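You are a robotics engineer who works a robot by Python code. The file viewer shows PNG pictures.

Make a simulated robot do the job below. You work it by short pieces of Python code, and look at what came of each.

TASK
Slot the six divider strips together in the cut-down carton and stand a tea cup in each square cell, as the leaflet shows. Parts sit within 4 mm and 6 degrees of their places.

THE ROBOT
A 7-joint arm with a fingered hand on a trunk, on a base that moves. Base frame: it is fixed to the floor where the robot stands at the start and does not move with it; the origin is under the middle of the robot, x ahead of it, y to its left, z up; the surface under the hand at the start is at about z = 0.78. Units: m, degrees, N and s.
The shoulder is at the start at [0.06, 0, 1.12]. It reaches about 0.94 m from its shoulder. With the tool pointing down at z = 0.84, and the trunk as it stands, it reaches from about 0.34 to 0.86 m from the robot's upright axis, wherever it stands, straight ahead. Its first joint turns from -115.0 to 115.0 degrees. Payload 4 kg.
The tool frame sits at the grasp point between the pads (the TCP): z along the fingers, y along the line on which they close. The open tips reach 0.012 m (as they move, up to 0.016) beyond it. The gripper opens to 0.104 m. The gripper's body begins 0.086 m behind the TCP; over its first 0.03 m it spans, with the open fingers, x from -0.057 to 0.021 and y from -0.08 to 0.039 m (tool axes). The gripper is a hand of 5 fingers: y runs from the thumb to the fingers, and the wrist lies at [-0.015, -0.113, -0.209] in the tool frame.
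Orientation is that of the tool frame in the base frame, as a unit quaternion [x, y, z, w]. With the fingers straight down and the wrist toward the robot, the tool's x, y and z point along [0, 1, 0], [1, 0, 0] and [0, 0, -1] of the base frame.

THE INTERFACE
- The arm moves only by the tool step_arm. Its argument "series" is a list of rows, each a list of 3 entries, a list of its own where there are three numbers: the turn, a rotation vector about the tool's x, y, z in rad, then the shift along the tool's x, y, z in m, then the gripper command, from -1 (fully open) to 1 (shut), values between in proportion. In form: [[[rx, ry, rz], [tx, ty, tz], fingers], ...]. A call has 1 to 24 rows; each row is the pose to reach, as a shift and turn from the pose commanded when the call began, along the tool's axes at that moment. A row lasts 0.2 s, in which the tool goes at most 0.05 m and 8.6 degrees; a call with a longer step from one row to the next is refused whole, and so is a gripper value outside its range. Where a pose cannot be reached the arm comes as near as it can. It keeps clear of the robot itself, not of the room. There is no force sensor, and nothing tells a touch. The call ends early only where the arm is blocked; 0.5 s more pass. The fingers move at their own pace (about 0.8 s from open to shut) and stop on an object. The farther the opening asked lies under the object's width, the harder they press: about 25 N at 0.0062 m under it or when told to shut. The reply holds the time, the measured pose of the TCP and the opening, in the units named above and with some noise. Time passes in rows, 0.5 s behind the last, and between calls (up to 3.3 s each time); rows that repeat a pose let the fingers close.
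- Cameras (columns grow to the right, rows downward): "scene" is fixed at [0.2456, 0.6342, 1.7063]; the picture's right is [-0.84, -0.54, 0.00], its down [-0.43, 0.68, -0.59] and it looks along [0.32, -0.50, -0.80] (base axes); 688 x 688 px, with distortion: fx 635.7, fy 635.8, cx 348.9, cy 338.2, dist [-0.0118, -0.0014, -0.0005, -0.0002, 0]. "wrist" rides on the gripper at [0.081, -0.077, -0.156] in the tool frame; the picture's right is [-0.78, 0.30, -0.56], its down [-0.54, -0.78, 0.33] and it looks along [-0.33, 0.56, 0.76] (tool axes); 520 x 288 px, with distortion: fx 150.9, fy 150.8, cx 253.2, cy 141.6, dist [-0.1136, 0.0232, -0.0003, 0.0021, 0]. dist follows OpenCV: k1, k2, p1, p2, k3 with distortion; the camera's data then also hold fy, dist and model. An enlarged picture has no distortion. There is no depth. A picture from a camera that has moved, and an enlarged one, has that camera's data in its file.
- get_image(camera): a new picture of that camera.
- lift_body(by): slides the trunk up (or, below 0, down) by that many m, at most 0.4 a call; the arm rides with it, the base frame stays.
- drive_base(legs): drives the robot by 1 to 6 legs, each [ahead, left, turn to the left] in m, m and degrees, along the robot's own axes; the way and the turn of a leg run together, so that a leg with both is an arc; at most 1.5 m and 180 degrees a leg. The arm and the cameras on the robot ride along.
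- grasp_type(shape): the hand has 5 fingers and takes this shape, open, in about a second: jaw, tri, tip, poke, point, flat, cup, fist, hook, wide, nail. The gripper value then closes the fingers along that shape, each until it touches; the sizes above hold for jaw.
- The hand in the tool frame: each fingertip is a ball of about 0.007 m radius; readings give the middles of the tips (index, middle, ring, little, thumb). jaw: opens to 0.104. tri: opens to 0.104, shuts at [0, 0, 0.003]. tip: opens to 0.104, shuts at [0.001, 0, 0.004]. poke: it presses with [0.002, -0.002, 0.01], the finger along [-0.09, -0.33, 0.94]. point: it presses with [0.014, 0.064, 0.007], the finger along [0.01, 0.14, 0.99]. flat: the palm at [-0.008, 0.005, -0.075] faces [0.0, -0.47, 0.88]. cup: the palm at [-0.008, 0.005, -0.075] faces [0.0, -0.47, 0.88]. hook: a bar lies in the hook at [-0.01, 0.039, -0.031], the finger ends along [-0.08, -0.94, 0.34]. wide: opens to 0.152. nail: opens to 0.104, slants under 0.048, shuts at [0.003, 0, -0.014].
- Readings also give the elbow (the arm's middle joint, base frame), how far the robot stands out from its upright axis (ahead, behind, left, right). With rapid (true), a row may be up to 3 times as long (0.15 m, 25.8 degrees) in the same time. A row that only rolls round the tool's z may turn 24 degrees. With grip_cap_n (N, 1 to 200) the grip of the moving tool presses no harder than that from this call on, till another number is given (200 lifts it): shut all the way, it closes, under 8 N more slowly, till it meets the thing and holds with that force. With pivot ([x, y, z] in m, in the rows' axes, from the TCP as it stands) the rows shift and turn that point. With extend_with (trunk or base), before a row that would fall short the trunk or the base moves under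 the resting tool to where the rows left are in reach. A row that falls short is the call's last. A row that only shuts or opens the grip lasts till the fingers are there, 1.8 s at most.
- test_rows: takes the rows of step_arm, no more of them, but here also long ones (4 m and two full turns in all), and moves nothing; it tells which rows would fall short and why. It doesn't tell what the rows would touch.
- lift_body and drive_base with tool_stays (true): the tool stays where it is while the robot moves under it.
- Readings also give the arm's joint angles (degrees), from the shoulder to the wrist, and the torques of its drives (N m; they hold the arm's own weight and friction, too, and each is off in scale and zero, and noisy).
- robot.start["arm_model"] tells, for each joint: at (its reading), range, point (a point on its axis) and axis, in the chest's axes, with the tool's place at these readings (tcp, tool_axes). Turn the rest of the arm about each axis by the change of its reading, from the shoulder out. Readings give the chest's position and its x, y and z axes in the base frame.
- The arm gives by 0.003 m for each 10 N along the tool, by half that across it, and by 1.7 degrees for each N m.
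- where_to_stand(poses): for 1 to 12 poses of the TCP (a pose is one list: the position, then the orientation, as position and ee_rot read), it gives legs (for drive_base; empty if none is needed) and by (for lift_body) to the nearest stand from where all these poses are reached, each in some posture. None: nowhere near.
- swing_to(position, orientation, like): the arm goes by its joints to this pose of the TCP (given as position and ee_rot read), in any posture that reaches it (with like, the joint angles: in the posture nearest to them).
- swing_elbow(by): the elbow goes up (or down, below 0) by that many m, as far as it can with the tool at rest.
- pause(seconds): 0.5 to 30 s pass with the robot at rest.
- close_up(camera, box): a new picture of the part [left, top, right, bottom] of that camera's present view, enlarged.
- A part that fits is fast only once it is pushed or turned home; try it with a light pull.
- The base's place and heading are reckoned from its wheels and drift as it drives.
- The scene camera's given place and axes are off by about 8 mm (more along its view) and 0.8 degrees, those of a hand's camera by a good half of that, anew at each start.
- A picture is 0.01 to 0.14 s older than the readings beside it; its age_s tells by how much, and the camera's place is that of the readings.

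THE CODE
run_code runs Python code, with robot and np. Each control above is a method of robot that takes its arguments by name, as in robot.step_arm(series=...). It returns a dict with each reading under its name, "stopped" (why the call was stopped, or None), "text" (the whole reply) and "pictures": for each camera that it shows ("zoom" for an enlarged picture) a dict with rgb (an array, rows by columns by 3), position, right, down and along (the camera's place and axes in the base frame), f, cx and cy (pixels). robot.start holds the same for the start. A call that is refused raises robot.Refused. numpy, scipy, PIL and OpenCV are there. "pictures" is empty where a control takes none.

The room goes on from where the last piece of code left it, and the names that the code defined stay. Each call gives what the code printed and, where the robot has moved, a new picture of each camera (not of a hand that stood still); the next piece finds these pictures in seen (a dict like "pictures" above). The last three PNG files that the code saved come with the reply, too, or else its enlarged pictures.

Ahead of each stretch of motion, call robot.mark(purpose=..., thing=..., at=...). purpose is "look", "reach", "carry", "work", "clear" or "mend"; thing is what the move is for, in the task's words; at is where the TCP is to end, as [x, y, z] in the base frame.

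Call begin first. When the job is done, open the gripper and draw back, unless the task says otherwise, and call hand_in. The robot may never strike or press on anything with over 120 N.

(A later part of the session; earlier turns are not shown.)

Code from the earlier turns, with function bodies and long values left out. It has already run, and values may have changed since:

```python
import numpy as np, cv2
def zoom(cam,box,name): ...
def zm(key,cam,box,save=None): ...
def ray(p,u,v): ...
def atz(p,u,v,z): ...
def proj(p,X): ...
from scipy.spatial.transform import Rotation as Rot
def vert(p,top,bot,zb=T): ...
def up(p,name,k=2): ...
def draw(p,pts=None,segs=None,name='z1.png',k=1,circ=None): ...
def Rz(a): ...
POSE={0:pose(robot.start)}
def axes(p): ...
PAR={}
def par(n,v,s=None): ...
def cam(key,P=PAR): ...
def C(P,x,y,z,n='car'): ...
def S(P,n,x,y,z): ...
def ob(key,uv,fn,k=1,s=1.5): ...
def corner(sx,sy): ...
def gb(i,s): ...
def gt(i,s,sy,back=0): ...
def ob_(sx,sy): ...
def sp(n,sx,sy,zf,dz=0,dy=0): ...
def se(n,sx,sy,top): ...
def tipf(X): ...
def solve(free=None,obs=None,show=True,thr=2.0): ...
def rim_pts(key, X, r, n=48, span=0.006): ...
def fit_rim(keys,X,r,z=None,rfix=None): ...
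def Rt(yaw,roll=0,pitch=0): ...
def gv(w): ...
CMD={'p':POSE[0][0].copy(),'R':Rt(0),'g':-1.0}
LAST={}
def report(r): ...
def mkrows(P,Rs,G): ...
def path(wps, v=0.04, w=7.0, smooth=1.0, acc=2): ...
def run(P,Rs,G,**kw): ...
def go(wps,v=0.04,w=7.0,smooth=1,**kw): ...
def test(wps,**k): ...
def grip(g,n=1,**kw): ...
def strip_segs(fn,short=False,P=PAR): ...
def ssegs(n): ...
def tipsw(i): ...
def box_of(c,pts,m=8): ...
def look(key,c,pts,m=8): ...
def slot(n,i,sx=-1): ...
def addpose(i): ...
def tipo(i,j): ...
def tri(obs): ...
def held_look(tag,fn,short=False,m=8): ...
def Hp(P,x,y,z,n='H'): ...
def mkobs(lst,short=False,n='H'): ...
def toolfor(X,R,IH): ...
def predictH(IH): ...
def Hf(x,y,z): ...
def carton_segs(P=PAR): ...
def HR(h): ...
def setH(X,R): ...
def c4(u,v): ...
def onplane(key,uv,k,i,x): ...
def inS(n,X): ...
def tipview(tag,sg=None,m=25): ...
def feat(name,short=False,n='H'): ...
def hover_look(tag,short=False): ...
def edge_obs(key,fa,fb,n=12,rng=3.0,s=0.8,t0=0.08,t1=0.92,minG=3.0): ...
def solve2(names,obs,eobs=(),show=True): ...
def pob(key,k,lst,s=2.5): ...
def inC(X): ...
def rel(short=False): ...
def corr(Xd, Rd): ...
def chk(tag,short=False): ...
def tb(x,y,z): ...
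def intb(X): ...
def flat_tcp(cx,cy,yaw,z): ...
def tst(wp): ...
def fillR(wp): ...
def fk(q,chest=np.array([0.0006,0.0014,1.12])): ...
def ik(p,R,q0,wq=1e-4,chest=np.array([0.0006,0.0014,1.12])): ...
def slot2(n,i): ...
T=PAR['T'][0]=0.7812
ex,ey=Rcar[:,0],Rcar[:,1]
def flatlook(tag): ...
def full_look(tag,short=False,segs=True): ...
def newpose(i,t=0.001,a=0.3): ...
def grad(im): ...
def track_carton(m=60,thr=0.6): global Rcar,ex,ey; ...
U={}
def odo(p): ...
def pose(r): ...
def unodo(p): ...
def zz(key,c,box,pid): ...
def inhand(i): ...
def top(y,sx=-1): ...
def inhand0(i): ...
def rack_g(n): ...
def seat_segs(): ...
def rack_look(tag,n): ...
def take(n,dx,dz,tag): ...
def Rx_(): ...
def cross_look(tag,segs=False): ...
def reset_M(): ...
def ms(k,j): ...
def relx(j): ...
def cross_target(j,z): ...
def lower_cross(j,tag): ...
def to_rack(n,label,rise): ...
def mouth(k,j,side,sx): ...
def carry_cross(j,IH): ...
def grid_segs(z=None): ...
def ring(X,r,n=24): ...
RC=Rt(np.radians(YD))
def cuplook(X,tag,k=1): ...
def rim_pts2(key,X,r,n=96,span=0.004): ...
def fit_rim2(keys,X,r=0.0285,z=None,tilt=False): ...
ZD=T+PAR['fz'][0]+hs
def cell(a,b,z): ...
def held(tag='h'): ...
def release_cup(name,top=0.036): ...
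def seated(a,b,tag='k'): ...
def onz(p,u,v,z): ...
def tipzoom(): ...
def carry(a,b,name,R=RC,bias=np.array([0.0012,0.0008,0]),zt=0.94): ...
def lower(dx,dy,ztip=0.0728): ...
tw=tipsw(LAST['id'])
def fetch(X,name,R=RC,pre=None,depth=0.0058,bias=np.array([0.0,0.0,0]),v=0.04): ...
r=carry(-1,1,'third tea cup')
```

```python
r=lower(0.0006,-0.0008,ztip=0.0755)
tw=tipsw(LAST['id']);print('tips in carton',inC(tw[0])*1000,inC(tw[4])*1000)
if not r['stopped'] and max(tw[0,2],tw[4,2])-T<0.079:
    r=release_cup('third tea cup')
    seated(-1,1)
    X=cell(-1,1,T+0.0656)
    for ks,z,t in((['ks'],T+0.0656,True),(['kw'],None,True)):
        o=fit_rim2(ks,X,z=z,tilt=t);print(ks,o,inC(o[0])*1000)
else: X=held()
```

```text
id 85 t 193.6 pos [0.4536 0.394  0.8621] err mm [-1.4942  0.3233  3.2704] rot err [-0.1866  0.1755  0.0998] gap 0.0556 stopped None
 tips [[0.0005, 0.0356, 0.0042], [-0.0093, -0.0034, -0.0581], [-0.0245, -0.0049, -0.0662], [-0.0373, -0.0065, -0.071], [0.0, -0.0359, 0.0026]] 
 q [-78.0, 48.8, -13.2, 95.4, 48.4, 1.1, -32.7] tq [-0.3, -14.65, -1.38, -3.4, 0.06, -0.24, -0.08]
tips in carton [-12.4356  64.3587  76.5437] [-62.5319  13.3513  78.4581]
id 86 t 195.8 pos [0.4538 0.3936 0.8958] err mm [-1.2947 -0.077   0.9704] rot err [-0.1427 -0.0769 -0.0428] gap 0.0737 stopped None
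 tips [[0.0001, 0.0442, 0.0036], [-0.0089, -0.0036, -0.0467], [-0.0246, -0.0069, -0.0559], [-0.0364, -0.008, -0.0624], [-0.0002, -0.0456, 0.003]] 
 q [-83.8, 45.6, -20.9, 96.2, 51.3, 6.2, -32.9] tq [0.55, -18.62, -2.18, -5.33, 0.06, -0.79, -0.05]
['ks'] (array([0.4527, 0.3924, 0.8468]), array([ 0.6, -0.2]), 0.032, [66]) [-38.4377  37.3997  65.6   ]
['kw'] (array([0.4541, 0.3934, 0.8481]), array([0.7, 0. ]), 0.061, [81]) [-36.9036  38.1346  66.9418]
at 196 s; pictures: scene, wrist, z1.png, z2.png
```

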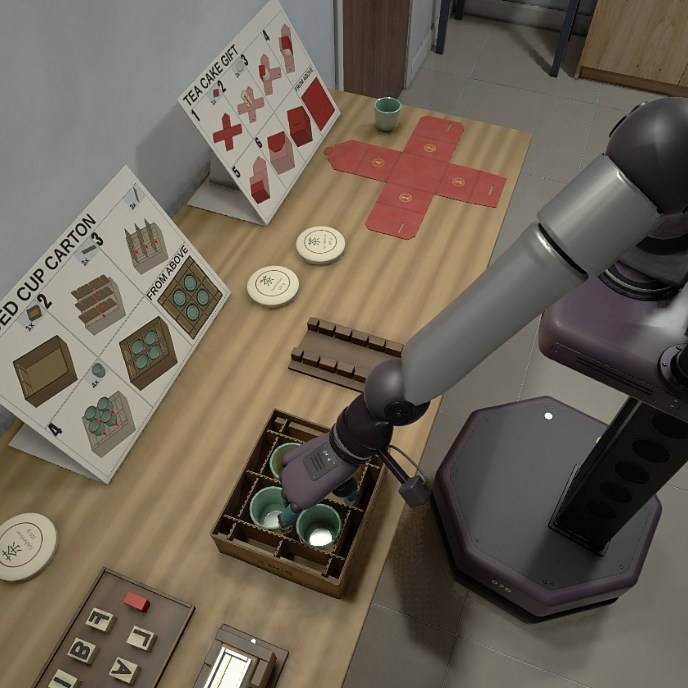

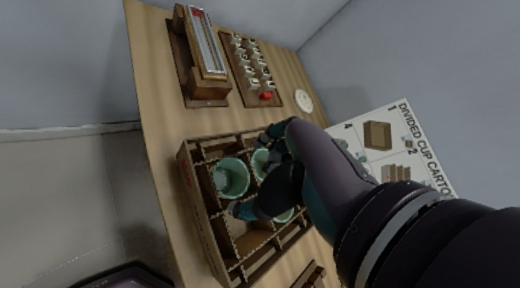

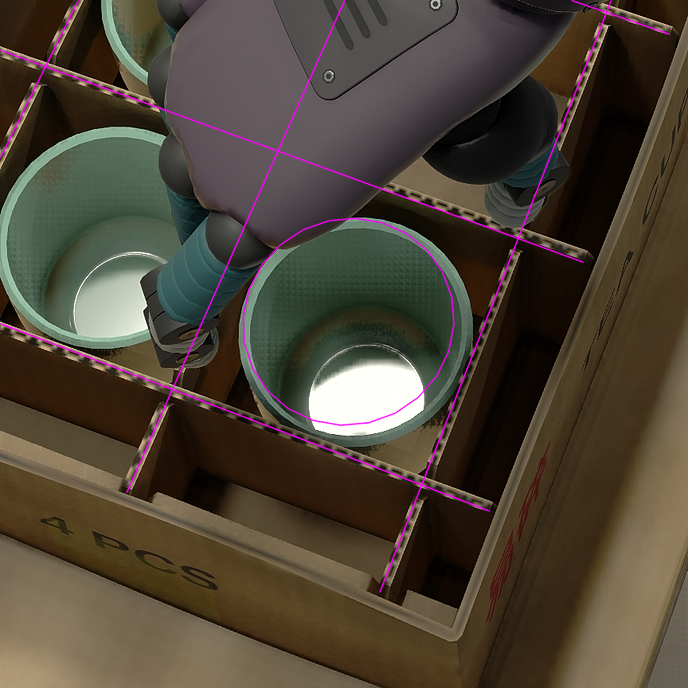

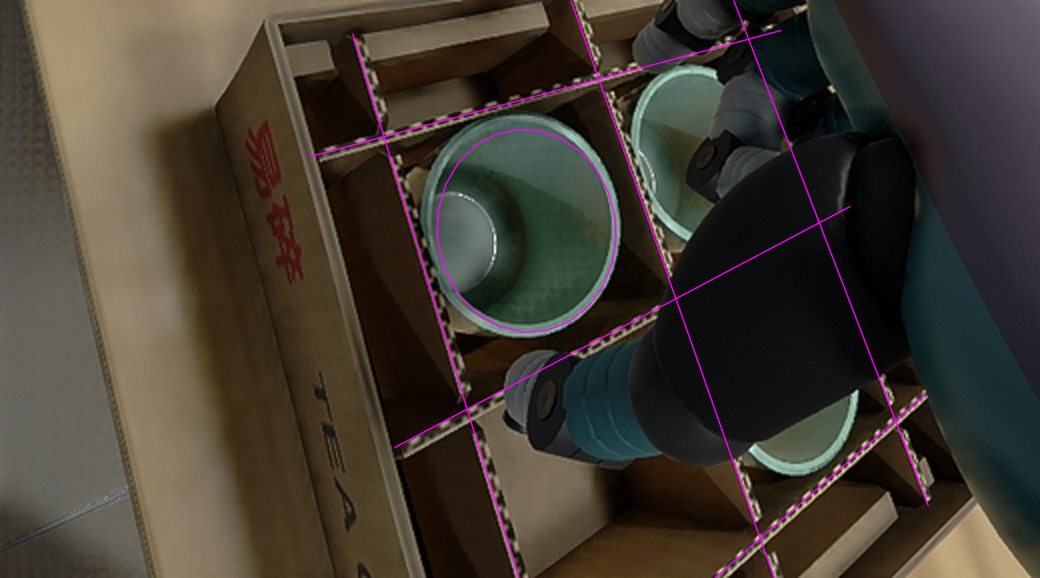

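```python
R4=Rt(np.radians(-25))
hv=U[4]+[0,0,0.03]
p0=CMD['p'].copy();d=(hv-p0)*[1,1,0];d/=np.linalg.norm(d)
def slerp(Ra,Rb,s): return Ra@Rot.from_rotvec(s*Rot.from_matrix(Ra.T@Rb).as_rotvec()).as_matrix()
w=[(p0+d*0.15+[0,0,0.03],slerp(RC,R4,.13),gv(0.083)),(hv-d*0.06+[0,0,0.035],slerp(RC,R4,.97),None),(hv,R4,None,0.04)]
P,Rs,G=path(w,v=0.049);print(len(P),np.linalg.norm(np.diff(np.vstack([p0,P]),axis=0),axis=1).max())
t=test(w,v=0.049);print(t)
```

```text
24 0.04721421628315734
every row is in reach
fingertips at the last pose, as now bent (base frame): [[0.916, -0.538, 0.868], [0.868, -0.526, 0.919], [0.859, -0.539, 0.928], [0.853, -0.549, 0.934], [0.834, -0.5, 0.869]]
at 196 s; pictures: scene, wrist
```

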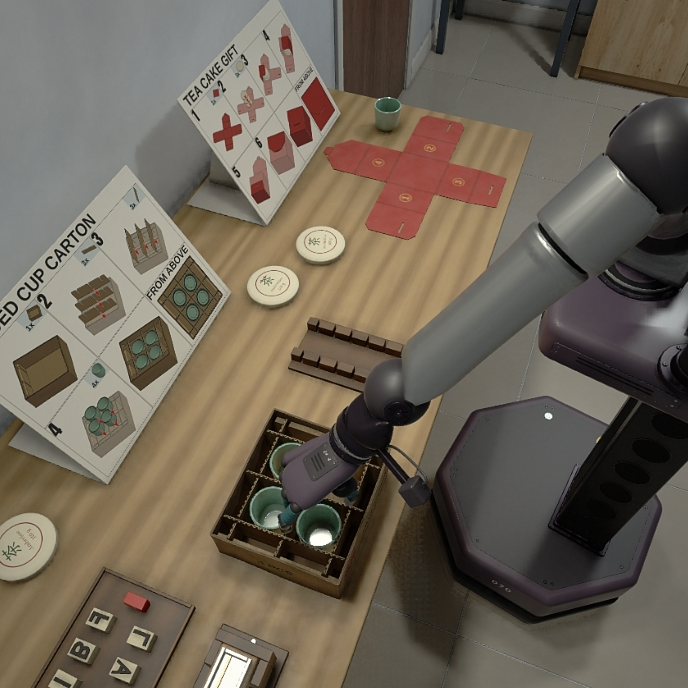

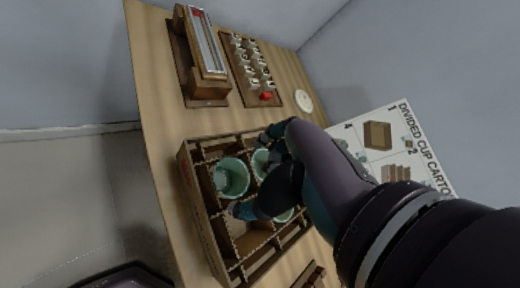

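```python
look('u4','scene',[U[4]+[a,b,c] for a in(-.04,.04) for b in(-.04,.04) for c in(0,-0.06)])
print('scene',fit_rim2(['u4'],U[4],z=0.8416))
robot.mark(purpose='reach',thing='fourth tea cup',at=(U[4]-[0,0,0.002]).tolist())
r=go(w,v=0.049)
cuplook(U[4],'c4',k=2)
p,R=POSE[LAST['id']]
for ks,z,t in((['c4w'],0.8416,False),(['c4w'],None,False),(['c4w'],None,True),(['c4w','u4'],None,False)):
    o=fit_rim2(ks,U[4],z=z,tilt=t);print(ks,o,R.T@(o[0]-p)*1000)
```

```text
scene (array([ 0.8781, -0.5241,  0.8416]), array([0., 0.]), 0.12, [93])
id 87 t 201.8 pos [ 0.8783 -0.5227  0.8701] err mm [ 0.2891  1.3479 -1.5475] rot err [-0.0967 -0.0615  0.2709] gap 0.0816 stopped None
 tips [[0.0002, 0.0478, 0.0043], [-0.0089, -0.0036, -0.0467], [-0.0246, -0.0069, -0.0559], [-0.0364, -0.008, -0.0624], [0.0009, -0.05, 0.0032]] 
 q [31.2, 69.3, -2.7, 48.3, 15.1, 26.1, -18.3] tq [-0.29, -26.2, -0.67, -8.27, 0.16, -0.7, 0.02]
['c4w'] (array([ 0.8746, -0.5271,  0.8416]), array([0., 0.]), 0.121, [95]) [-5.6066 -1.5717 28.5035]
['c4w'] (array([ 0.8747, -0.5276,  0.8408]), array([0., 0.]), 0.06, [95]) [-5.9297 -1.2745 29.2957]
['c4w'] (array([ 0.8747, -0.5275,  0.8409]), array([ 0. , -0.1]), 0.067, [95]) [-5.8826 -1.3152 29.1787]
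['c4w', 'u4'] (array([ 0.8794, -0.5264,  0.8398]), array([0., 0.]), 0.089, [24, 93]) [-2.9406  2.4827 30.2623]
at 202 s; pictures: scene, wrist, z1.png, z2.png
```

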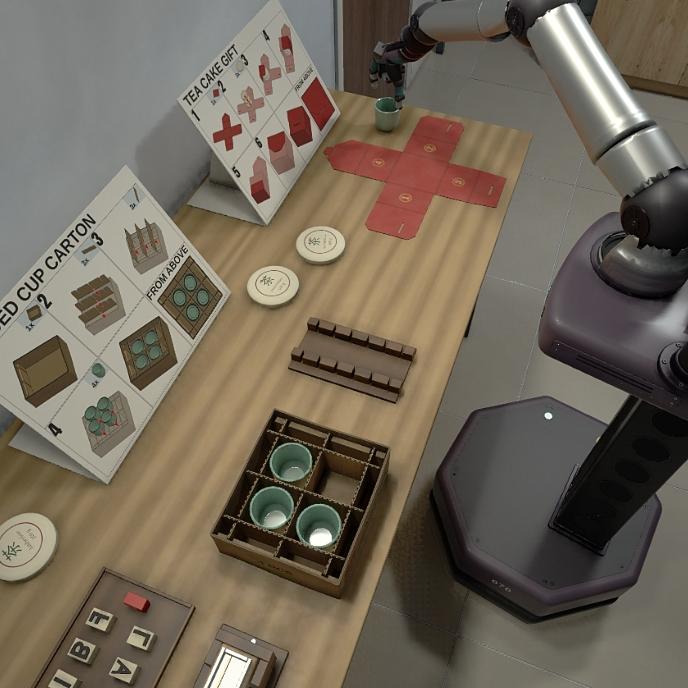

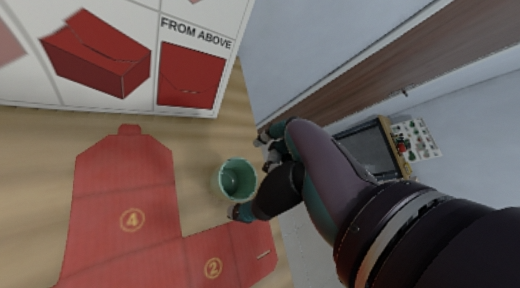

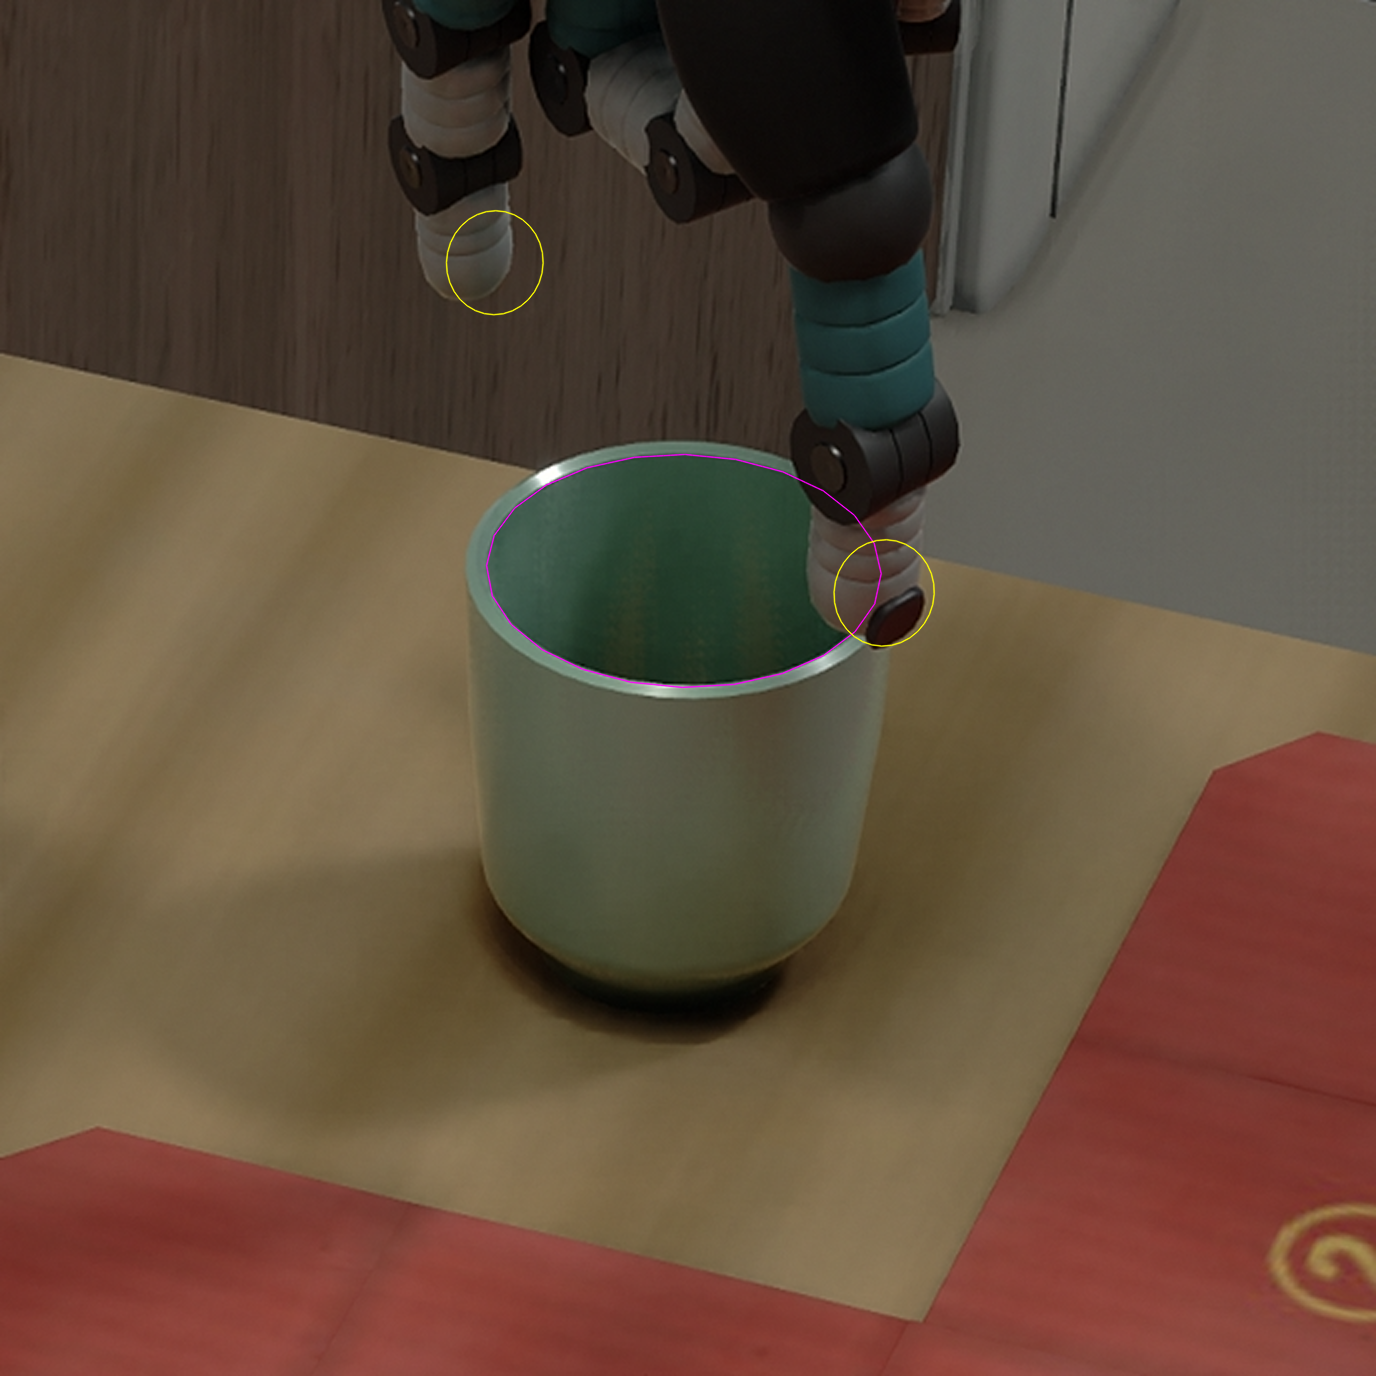

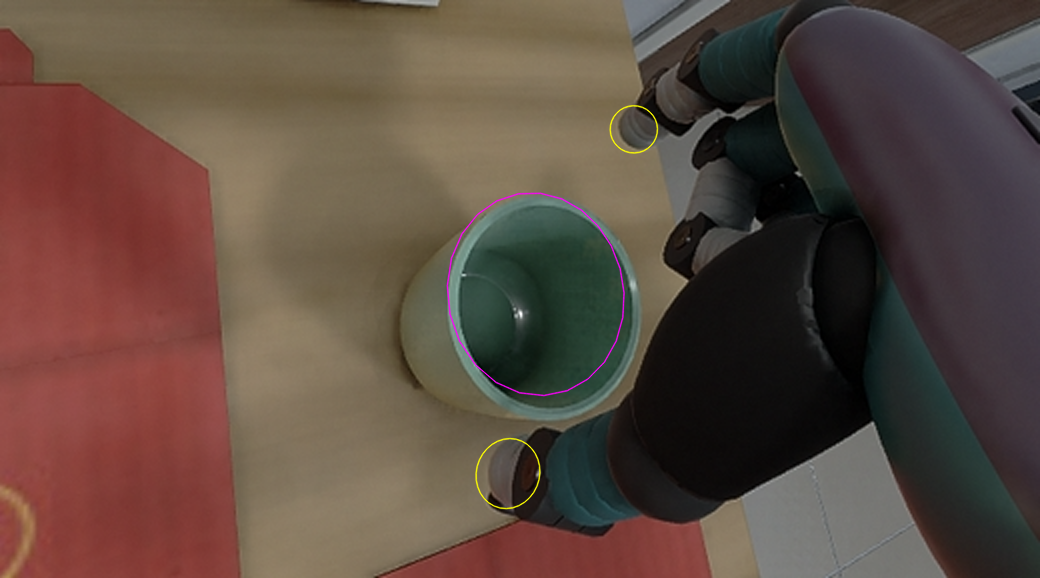

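```python
X4=np.array([0.8747,-0.5275,0.8411])
g=X4-R4@np.array([-0.0003,-0.0015,0.0038-0.0058])+[0,-0.0005,0]
P,Rs,G=path([(g+[0,0,0.016],None,None,0.012),(g,None,None,0.012)])
P=list(P)+[g,g];Rs=list(Rs)+[R4,R4];G=list(G)+[gv(0.072),1.0]
robot.mark(purpose='reach',thing='fourth tea cup',at=g.tolist())
r=run(P,Rs,G,grip_cap_n=6)
p,R=POSE[LAST['id']]
cuplook(X4,'c4')
for ks,z,t in((['c4w'],0.8411,False),(['c4w'],None,False),(['c4w'],None,True)):
    o=fit_rim2(ks,X4,z=z,tilt=t);print(ks,o,R.T@(o[0]-p)*1000)
track_carton(thr=0.75)
for a,b in((1,-1),(1,1),(-1,1)):
    X=cell(a,b,T+0.0656)
    look('k','scene',[X+[i,j,c] for i in(-.045,.045) for j in(-.045,.045) for c in(0.0,)])
    o=fit_rim2(['k'],X,z=X[2],tilt=True);print((a,b),o,'off mm',(inC(o[0])-inC(X))*1000)
look('s1','scene',[C(PAR,x,y,z) for x in(-.1,.1) for y in (-.11,.11) for z in (0.06,0.08)])
draw(cam('s1'),segs=grid_segs(),name='z3.png',k=2)
```

```text
id 88 t 205.4 pos [ 0.8764 -0.5273  0.8391] err mm [0.2374 1.0999 0.    ] rot err [-0.1581  0.0352  0.2709] gap 0.0564 stopped None
 tips [[-0.0001, 0.0348, 0.0035], [-0.0089, -0.003, -0.055], [-0.0249, -0.0073, -0.0629], [-0.0356, -0.007, -0.0676], [-0.0006, -0.0365, 0.0027]] 
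 q [32.1, 72.9, -1.7, 46.8, 15.2, 24.0, -19.5] tq [-0.14, -27.11, -0.07, -8.21, 0.23, -0.87, -0.02]
['c4w'] (array([ 0.8776, -0.5278,  0.8411]), array([0., 0.]), 0.072, [50]) [ 0.      1.2467 -1.9993]
['c4w'] (array([ 0.8774, -0.5275,  0.8417]), array([0., 0.]), 0.062, [50]) [ 0.1475  0.9898 -2.5714]
['c4w'] (array([ 0.8771, -0.5272,  0.8429]), array([1.2, 1.3]), 0.068, [50]) [ 0.3728  0.58   -3.8314]
cA [15.6 -8.2] 0.96 | cB [ 17.  -13.7] 0.98 | cC [24.3 -8.2] 0.98 | cC [ 25.2 -10.4] 0.95 | cD [ 26.8 -15.2] 0.98 | cD [ 24.1 -11.1] 0.79 | 
carton shift from start mm/deg [-2.7805 -3.407 ] 0.3362442799052824 6
(1, -1) (array([0.5421, 0.3341, 0.8468]), array([-0.1, -0.2]), 0.026, [85]) off mm [ 1.7046 -2.2782  0.    ]
(1, 1) (array([0.5242, 0.4065, 0.8468]), array([-0.1, -0.2]), 0.023, [78]) off mm [-1.1307  1.1804  0.    ]
(-1, 1) (array([0.4527, 0.3924, 0.8468]), array([ 0.6, -0.1]), 0.028, [78]) off mm [-2.8744  1.903   0.    ]
at 205 s; pictures: scene, wrist, z1.png, z2.png, z3.png
```

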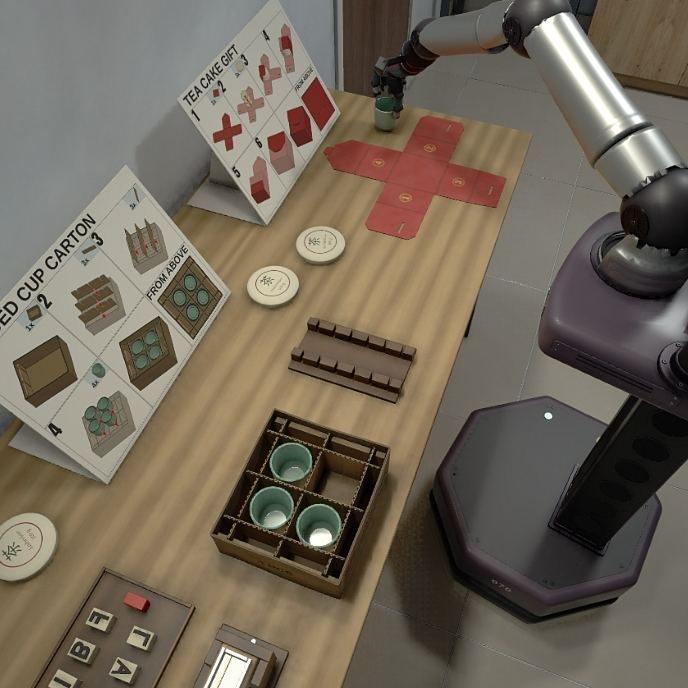

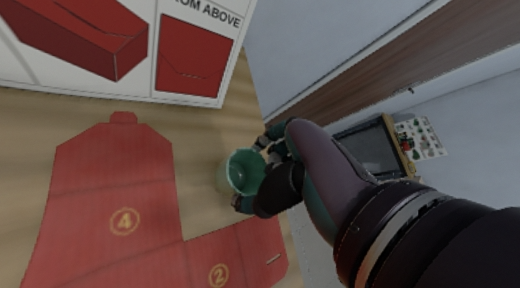

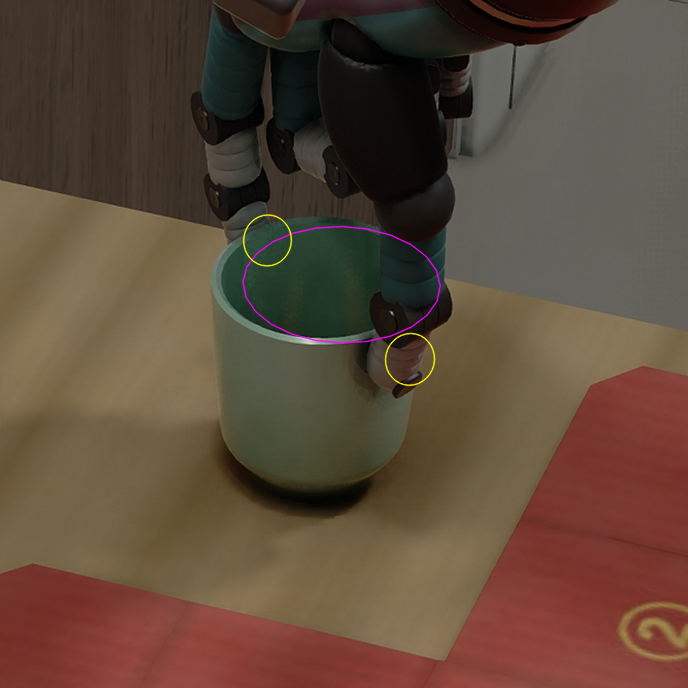

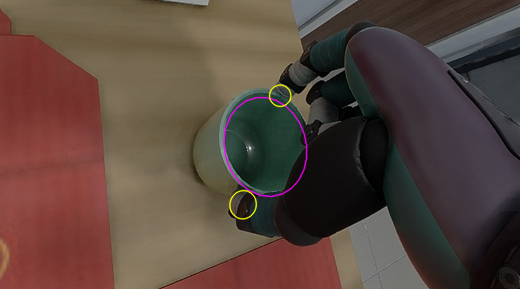

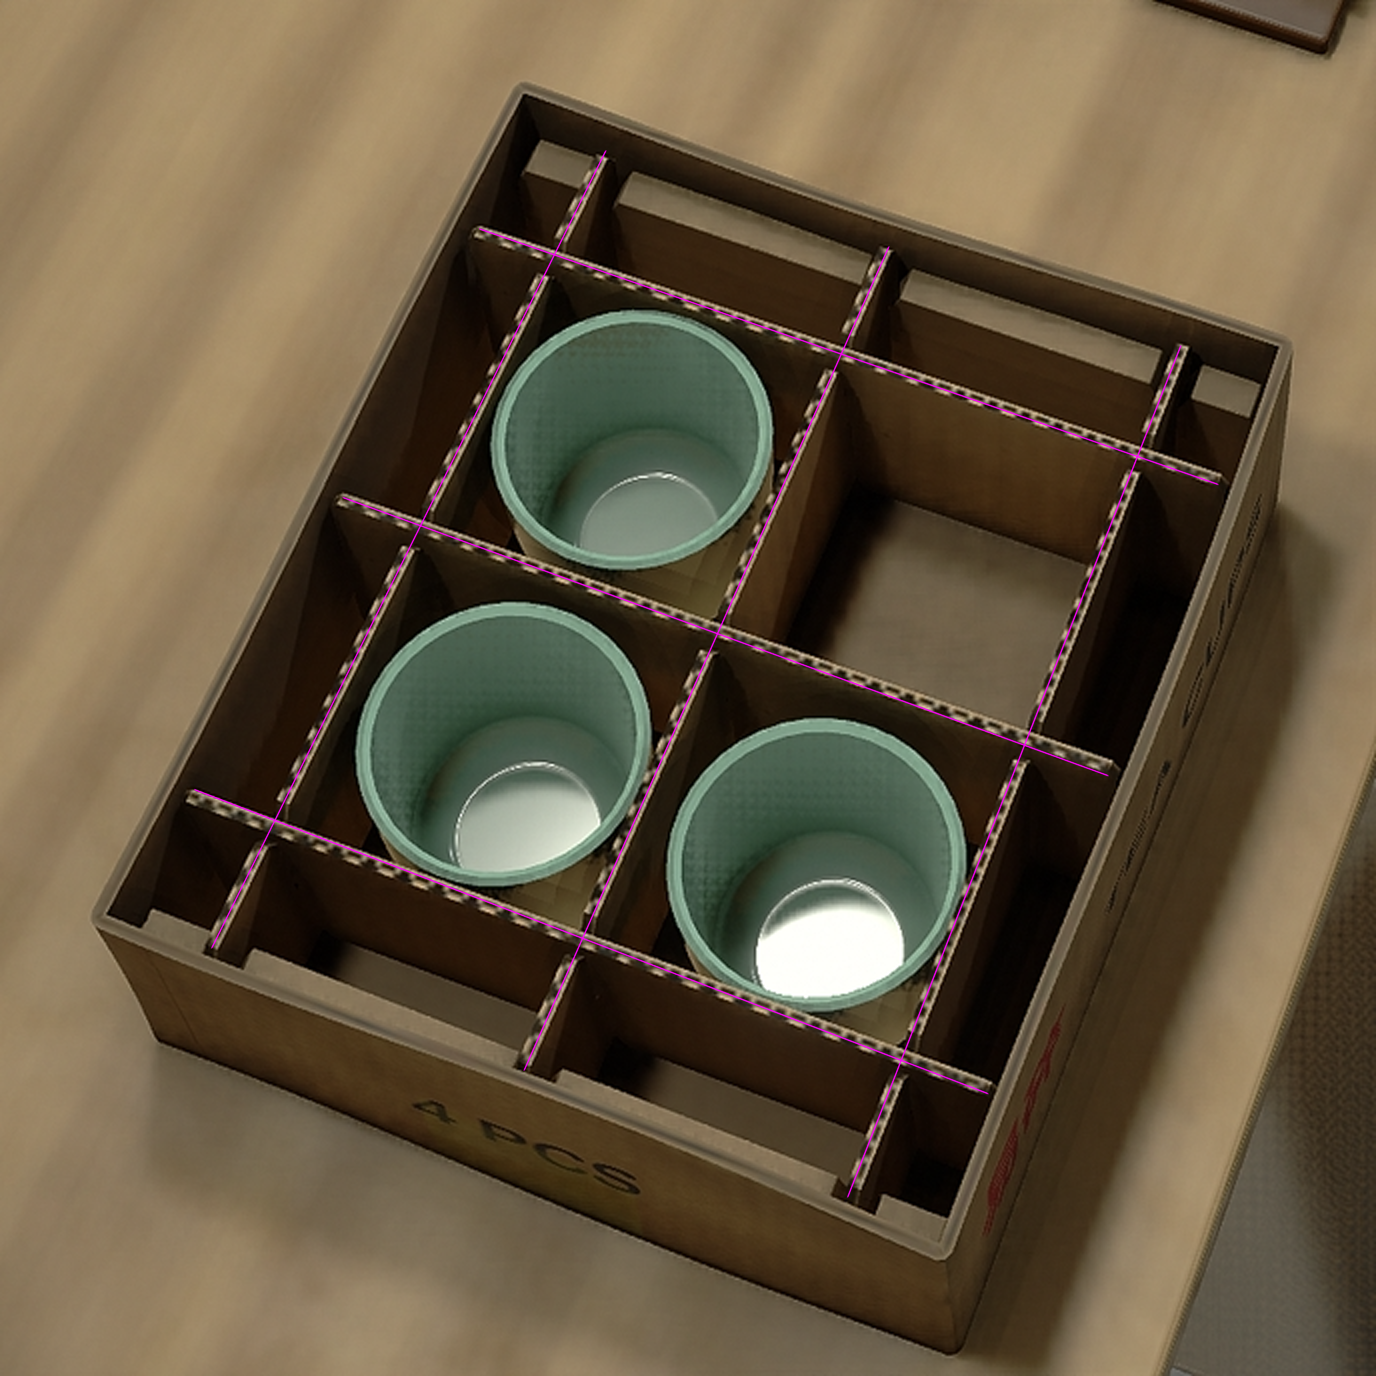

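```python
IHC=np.array([0.0001,0.001,-0.0024])
h=cell(-1,-1,ZD+0.078)-RC@IHC+[0.0015,0.0003,0]
p0=CMD['p'].copy();d=(h-p0)*[1,1,0];L=np.linalg.norm(d);d/=L
w=[(p0+[0,0,0.014],None,None,0.009),(p0+d*0.03+[0,0,0.04],slerp(R4,RC,.02),None,0.028),(np.r_[(p0+d*0.4)[:2],0.945],slerp(R4,RC,.4),None),(np.r_[(h-d*0.04)[:2],0.94],slerp(R4,RC,.98),None),(h,RC,None,0.03)]
P,Rs,G=path(w,v=0.0492);print(len(P),np.linalg.norm(np.diff(np.vstack([p0,P]),axis=0),axis=1).max(),h)
t=test(w,v=0.0492);print(t[:200])
if t.startswith('every') and len(P)<=24:
    robot.mark(purpose='carry',thing='fourth tea cup to its cell',at=[h[0],h[1],0.858])
    r=go(w,v=0.0492)
    X=held()
```

```text
25 0.047462637613763826 [0.4714 0.3209 0.9276]
every row is in reach
fingertips at the last pose, as now bent (base frame): [[0.488, 0.35, 0.925], [0.474, 0.312, 0.984], [0.485, 0.301, 0.992], [0.495, 0.295, 0.997], [0.449, 0.29, 0.926]]
at 205 s; pictures: scene, wrist
```

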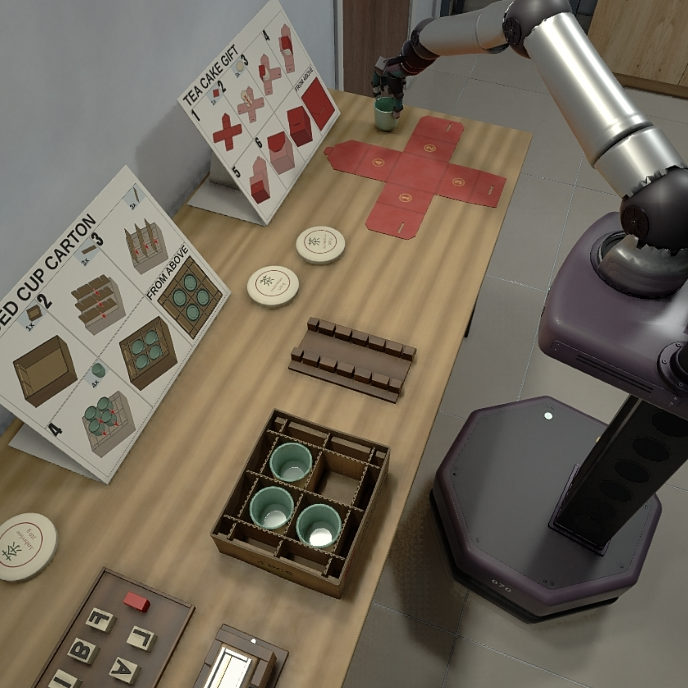

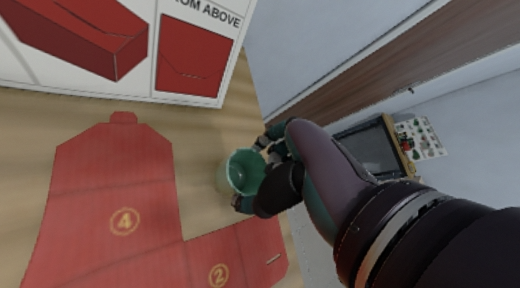

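```python
w=[(p0+[0,0,0.011],None,None,0.009),(p0+d*0.03+[0,0,0.036],slerp(R4,RC,.02),None,0.029),(np.r_[(p0+d*0.4)[:2],0.945],slerp(R4,RC,.4),None),(np.r_[(h-d*0.04)[:2],0.938],slerp(R4,RC,.98),None),(h,RC,None,0.034)]
P,Rs,G=path(w,v=0.0492);print(len(P),np.linalg.norm(np.diff(np.vstack([p0,P]),axis=0),axis=1).max(),h)
if len(P)<=24:
    robot.mark(purpose='carry',thing='fourth tea cup to its cell',at=[h[0],h[1],0.858])
    r=go(w,v=0.0492)
    X=held()
```

```text
24 0.048346048056743016 [0.4714 0.3209 0.9276]
id 89 t 211.7 pos [0.4697 0.3214 0.9275] err mm [-1.6296  0.4429 -0.1293] rot err [0.1756 0.1868 0.0671] gap 0.0563 stopped None
 tips [[-0.0001, 0.0348, 0.0035], [-0.0094, -0.0022, -0.0594], [-0.0254, -0.0051, -0.0646], [-0.0372, -0.0061, -0.0696], [0.0002, -0.0372, 0.0027]] 
 q [-69.2, 33.4, -8.4, 108.8, 32.2, 1.3, -24.9] tq [0.38, -17.14, -0.6, -5.73, 0.07, -0.9, -0.01]
both (array([0.467 , 0.3203, 0.9328]), array([-2.4,  1. ]), 0.111, [29, 48]) in tool [ 1.6885 -2.3981 -5.3439] in carton [-39.023  -36.0851 151.6494]
s (array([0.4677, 0.3192, 0.9299]), array([0., 0.]), 0.03, [28]) in tool [ 0.5227 -2.9363 -2.4012] in carton [-38.5851 -37.2787 148.7012]
w (array([0.4679, 0.3207, 0.9299]), array([0., 0.]), 0.075, [44]) in tool [ 1.1859 -1.6223 -2.3973] in carton [-38.1269 -35.8799 148.7012]
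tips in carton [-11.5139 -10.975  142.8266] [-62.563  -61.7506 143.572 ]
at 212 s; pictures: scene, wrist, z1.png, z2.png
```

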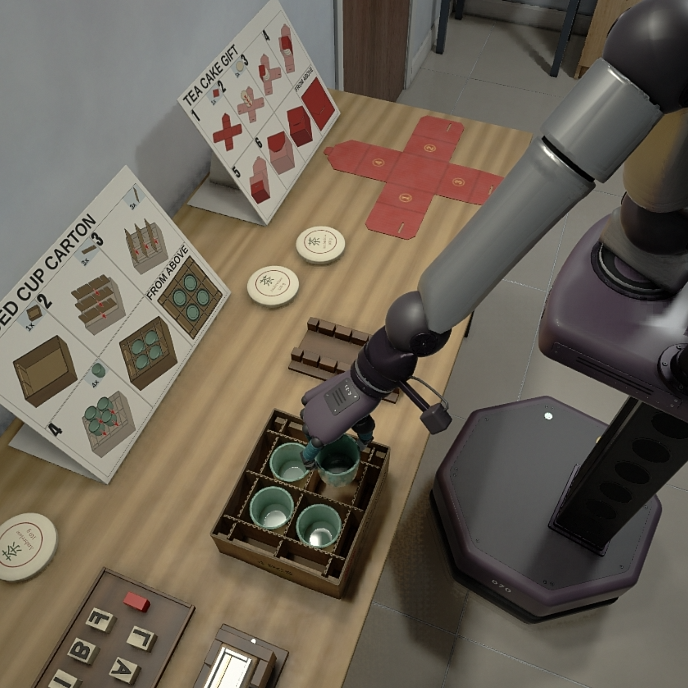

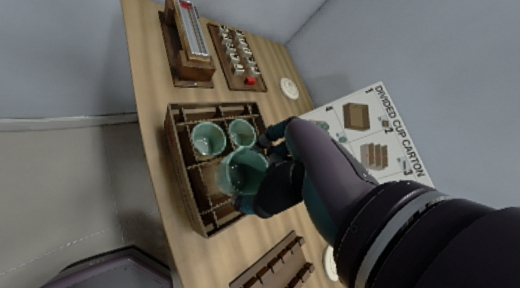

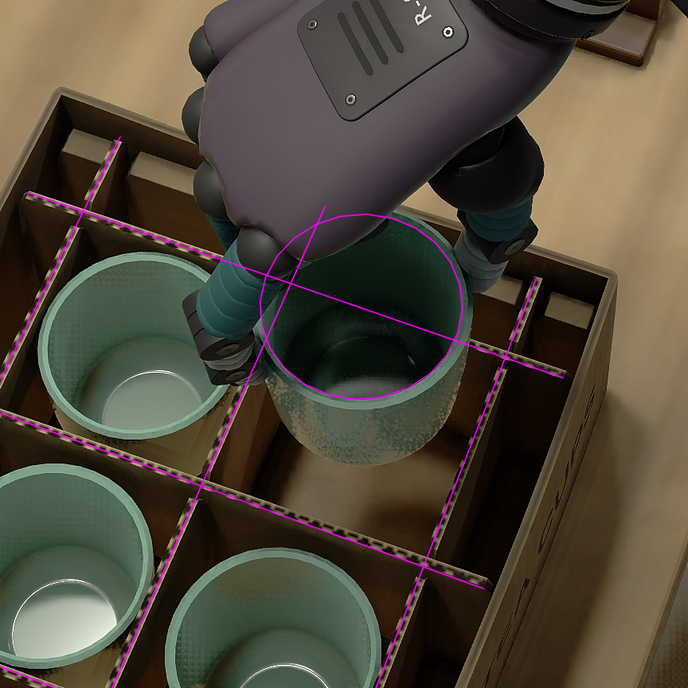

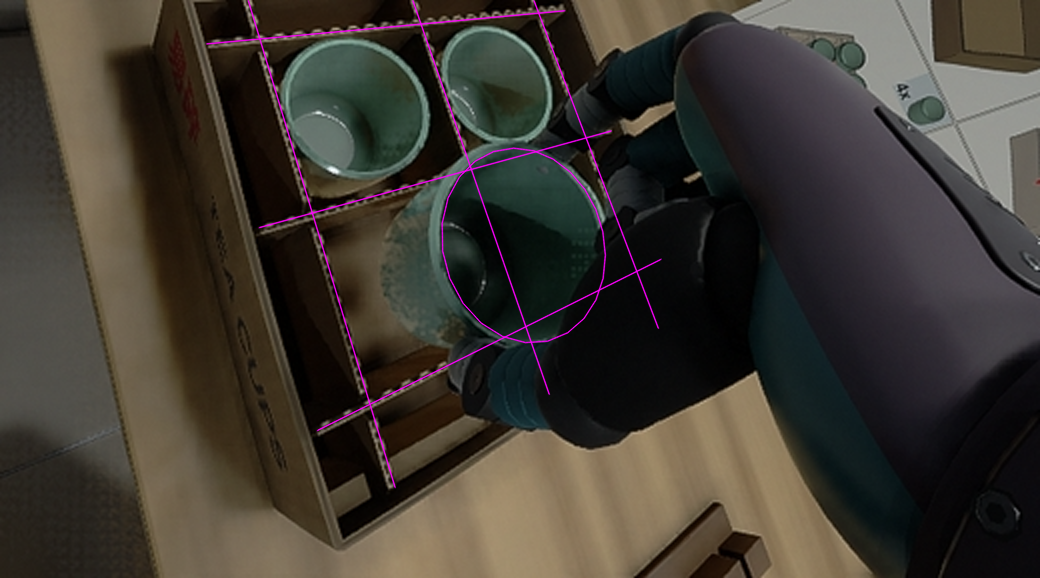

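```python
tw=tipsw(LAST['id']);dz=0.0732-((tw[0,2]+tw[4,2])/2-T)
c=ex*0.0027+ey*0.0008
r=go([(CMD['p']+c+[0,0,-0.02],None,None,0.014),(CMD['p']+c+[0,0,dz+0.018],None,None,0.014),(CMD['p']+c+[0,0,dz],None,None,0.008)])
X=held()
```

```text
id 90 t 213.7 pos [0.4726 0.3203 0.8576] err mm [-1.2125 -1.9922 -0.03  ] rot err [ 0.2853  0.1538 -0.1526] gap 0.0563 stopped None
 tips [[-0.0001, 0.0348, 0.0035], [-0.0094, -0.0022, -0.0594], [-0.0254, -0.0051, -0.0646], [-0.0372, -0.0061, -0.0696], [0.0011, -0.0361, 0.0029]] 
 q [-59.4, 43.5, 3.1, 107.6, 28.1, -9.3, -25.0] tq [0.54, -17.65, 0.38, -4.82, -0.07, -0.78, -0.05]
both (array([0.4722, 0.3203, 0.8621]), array([0. , 1.1]), 0.145, [28, 47]) in tool [ 0.3809 -0.2087 -4.5047] in carton [-33.9429 -37.1304  80.9059]
s (array([0.4721, 0.3202, 0.86  ]), array([0., 0.]), 0.035, [31]) in tool [ 0.4557 -0.377  -2.4019] in carton [-34.1183 -37.1847  78.8031]
w (array([0.4734, 0.3207, 0.86  ]), array([0., 0.]), 0.171, [49]) in tool [-0.3751  0.7514 -2.403 ] in carton [-32.7324 -36.9776  78.8031]
tips in carton [ -8.8022 -12.7327  72.9929] [-59.9019 -61.8983  73.4086]
at 214 s; pictures: scene, wrist, z1.png, z2.png
```

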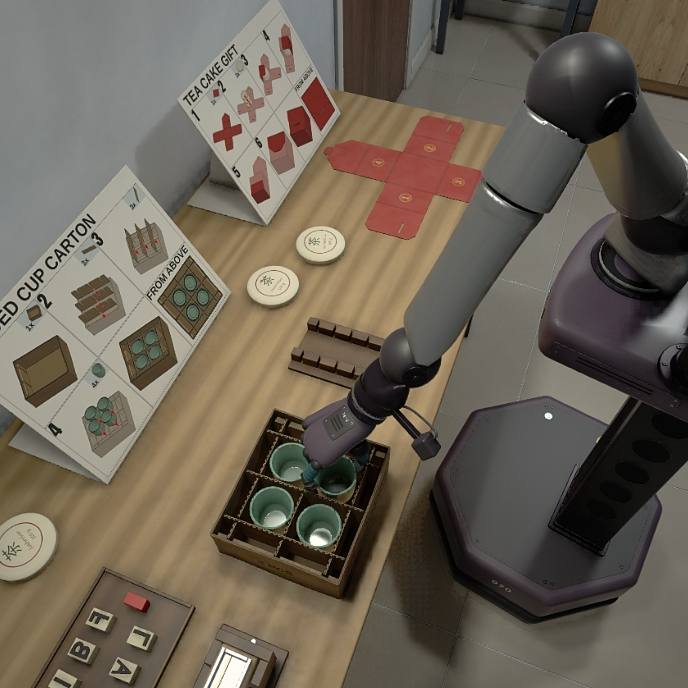

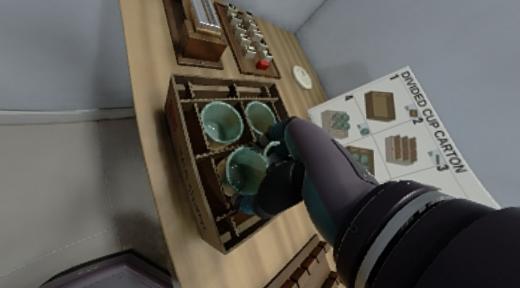

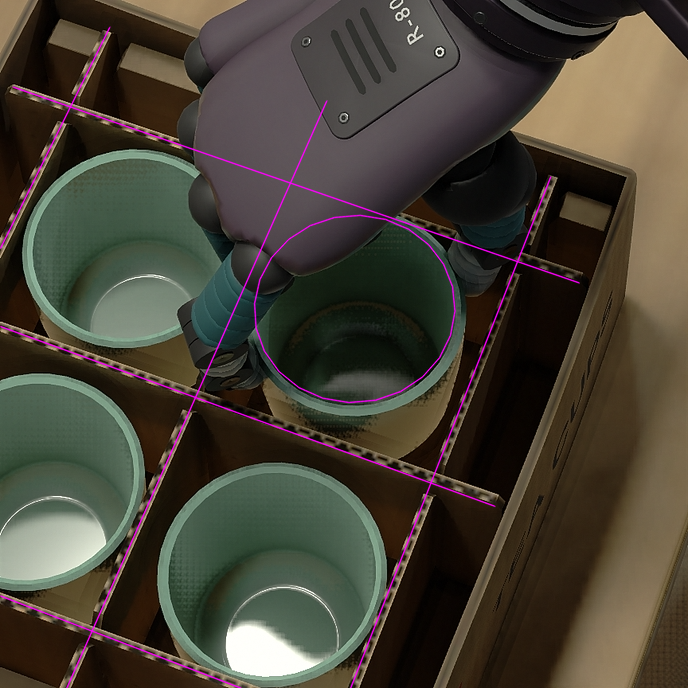

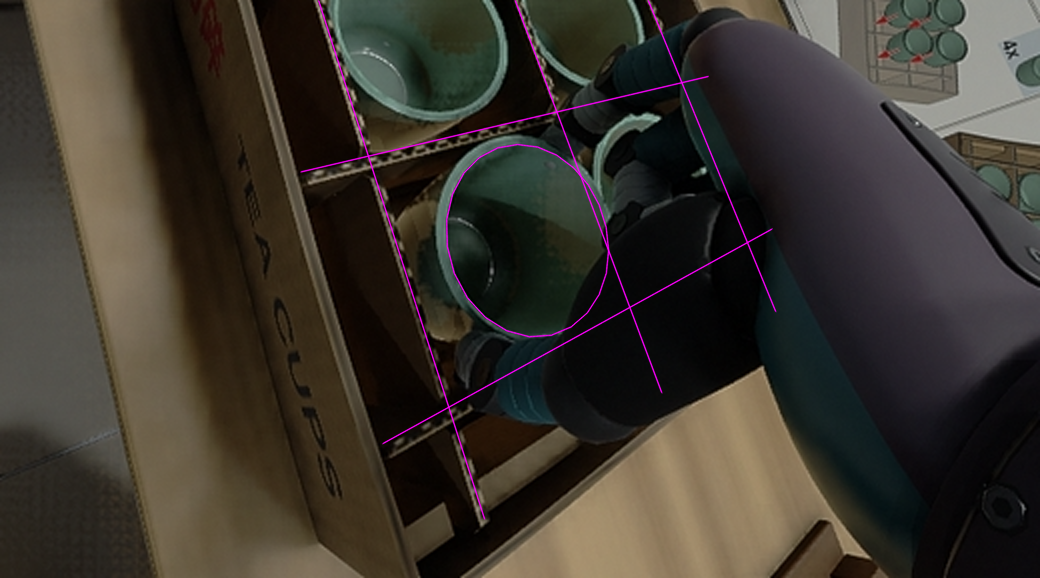

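```python
r=run([CMD['p']-ex*0.0014+ey*0.0014],[CMD['R']],[1.0])
tw=tipsw(LAST['id']);print('tips in carton',inC(tw[0])*1000,inC(tw[4])*1000)
r=release_cup('fourth tea cup')
seated(-1,-1)
X=cell(-1,-1,T+0.0656)
for ks,z,t in((['ks'],T+0.0656,True),(['kw'],None,True)):
    o=fit_rim2(ks,X,z=z,tilt=t);print(ks,o,inC(o[0])*1000)
```

```text
id 91 t 214.5 pos [0.4714 0.3223 0.8578] err mm [-0.7549 -1.0774  0.17  ] rot err [ 0.2853  0.1538 -0.1526] gap 0.0563 stopped None
 tips [[-0.0001, 0.0348, 0.0035], [-0.0094, -0.0022, -0.0594], [-0.0254, -0.0051, -0.0646], [-0.0372, -0.0061, -0.0696], [0.0011, -0.0361, 0.0029]] 
 q [-60.1, 43.5, 2.7, 107.6, 28.5, -9.4, -24.9] tq [-0.48, -17.93, 0.04, -4.84, 0.1, -0.92, 0.04]
tips in carton [ -9.5685 -10.5298  73.1929] [-60.6683 -59.6954  73.6086]
id 92 t 216.2 pos [0.4709 0.3221 0.8935] err mm [-1.2552 -1.2767 -0.13  ] rot err [ 0.3182  0.2635 -0.1526] gap 0.0759 stopped None
 tips [[-0.0001, 0.0436, 0.0043], [-0.0087, -0.0045, -0.0482], [-0.0244, -0.0069, -0.0586], [-0.0376, -0.0077, -0.0637], [0.0, -0.0449, 0.0027]] 
 q [-63.9, 38.2, -2.0, 108.3, 30.5, -4.1, -25.2] tq [-0.48, -17.71, -0.53, -5.4, 0.12, -0.66, -0.03]
['ks'] (array([0.4713, 0.3207, 0.8468]), array([-0. , -0.3]), 0.02, [74]) [-34.7342 -36.5301  65.6   ]
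['kw'] (array([0.4727, 0.3209, 0.8472]), array([ 0. , -0.1]), 0.066, [91]) [-33.2933 -36.5876  65.9752]
at 216 s; pictures: scene, wrist, z1.png, z2.png
```

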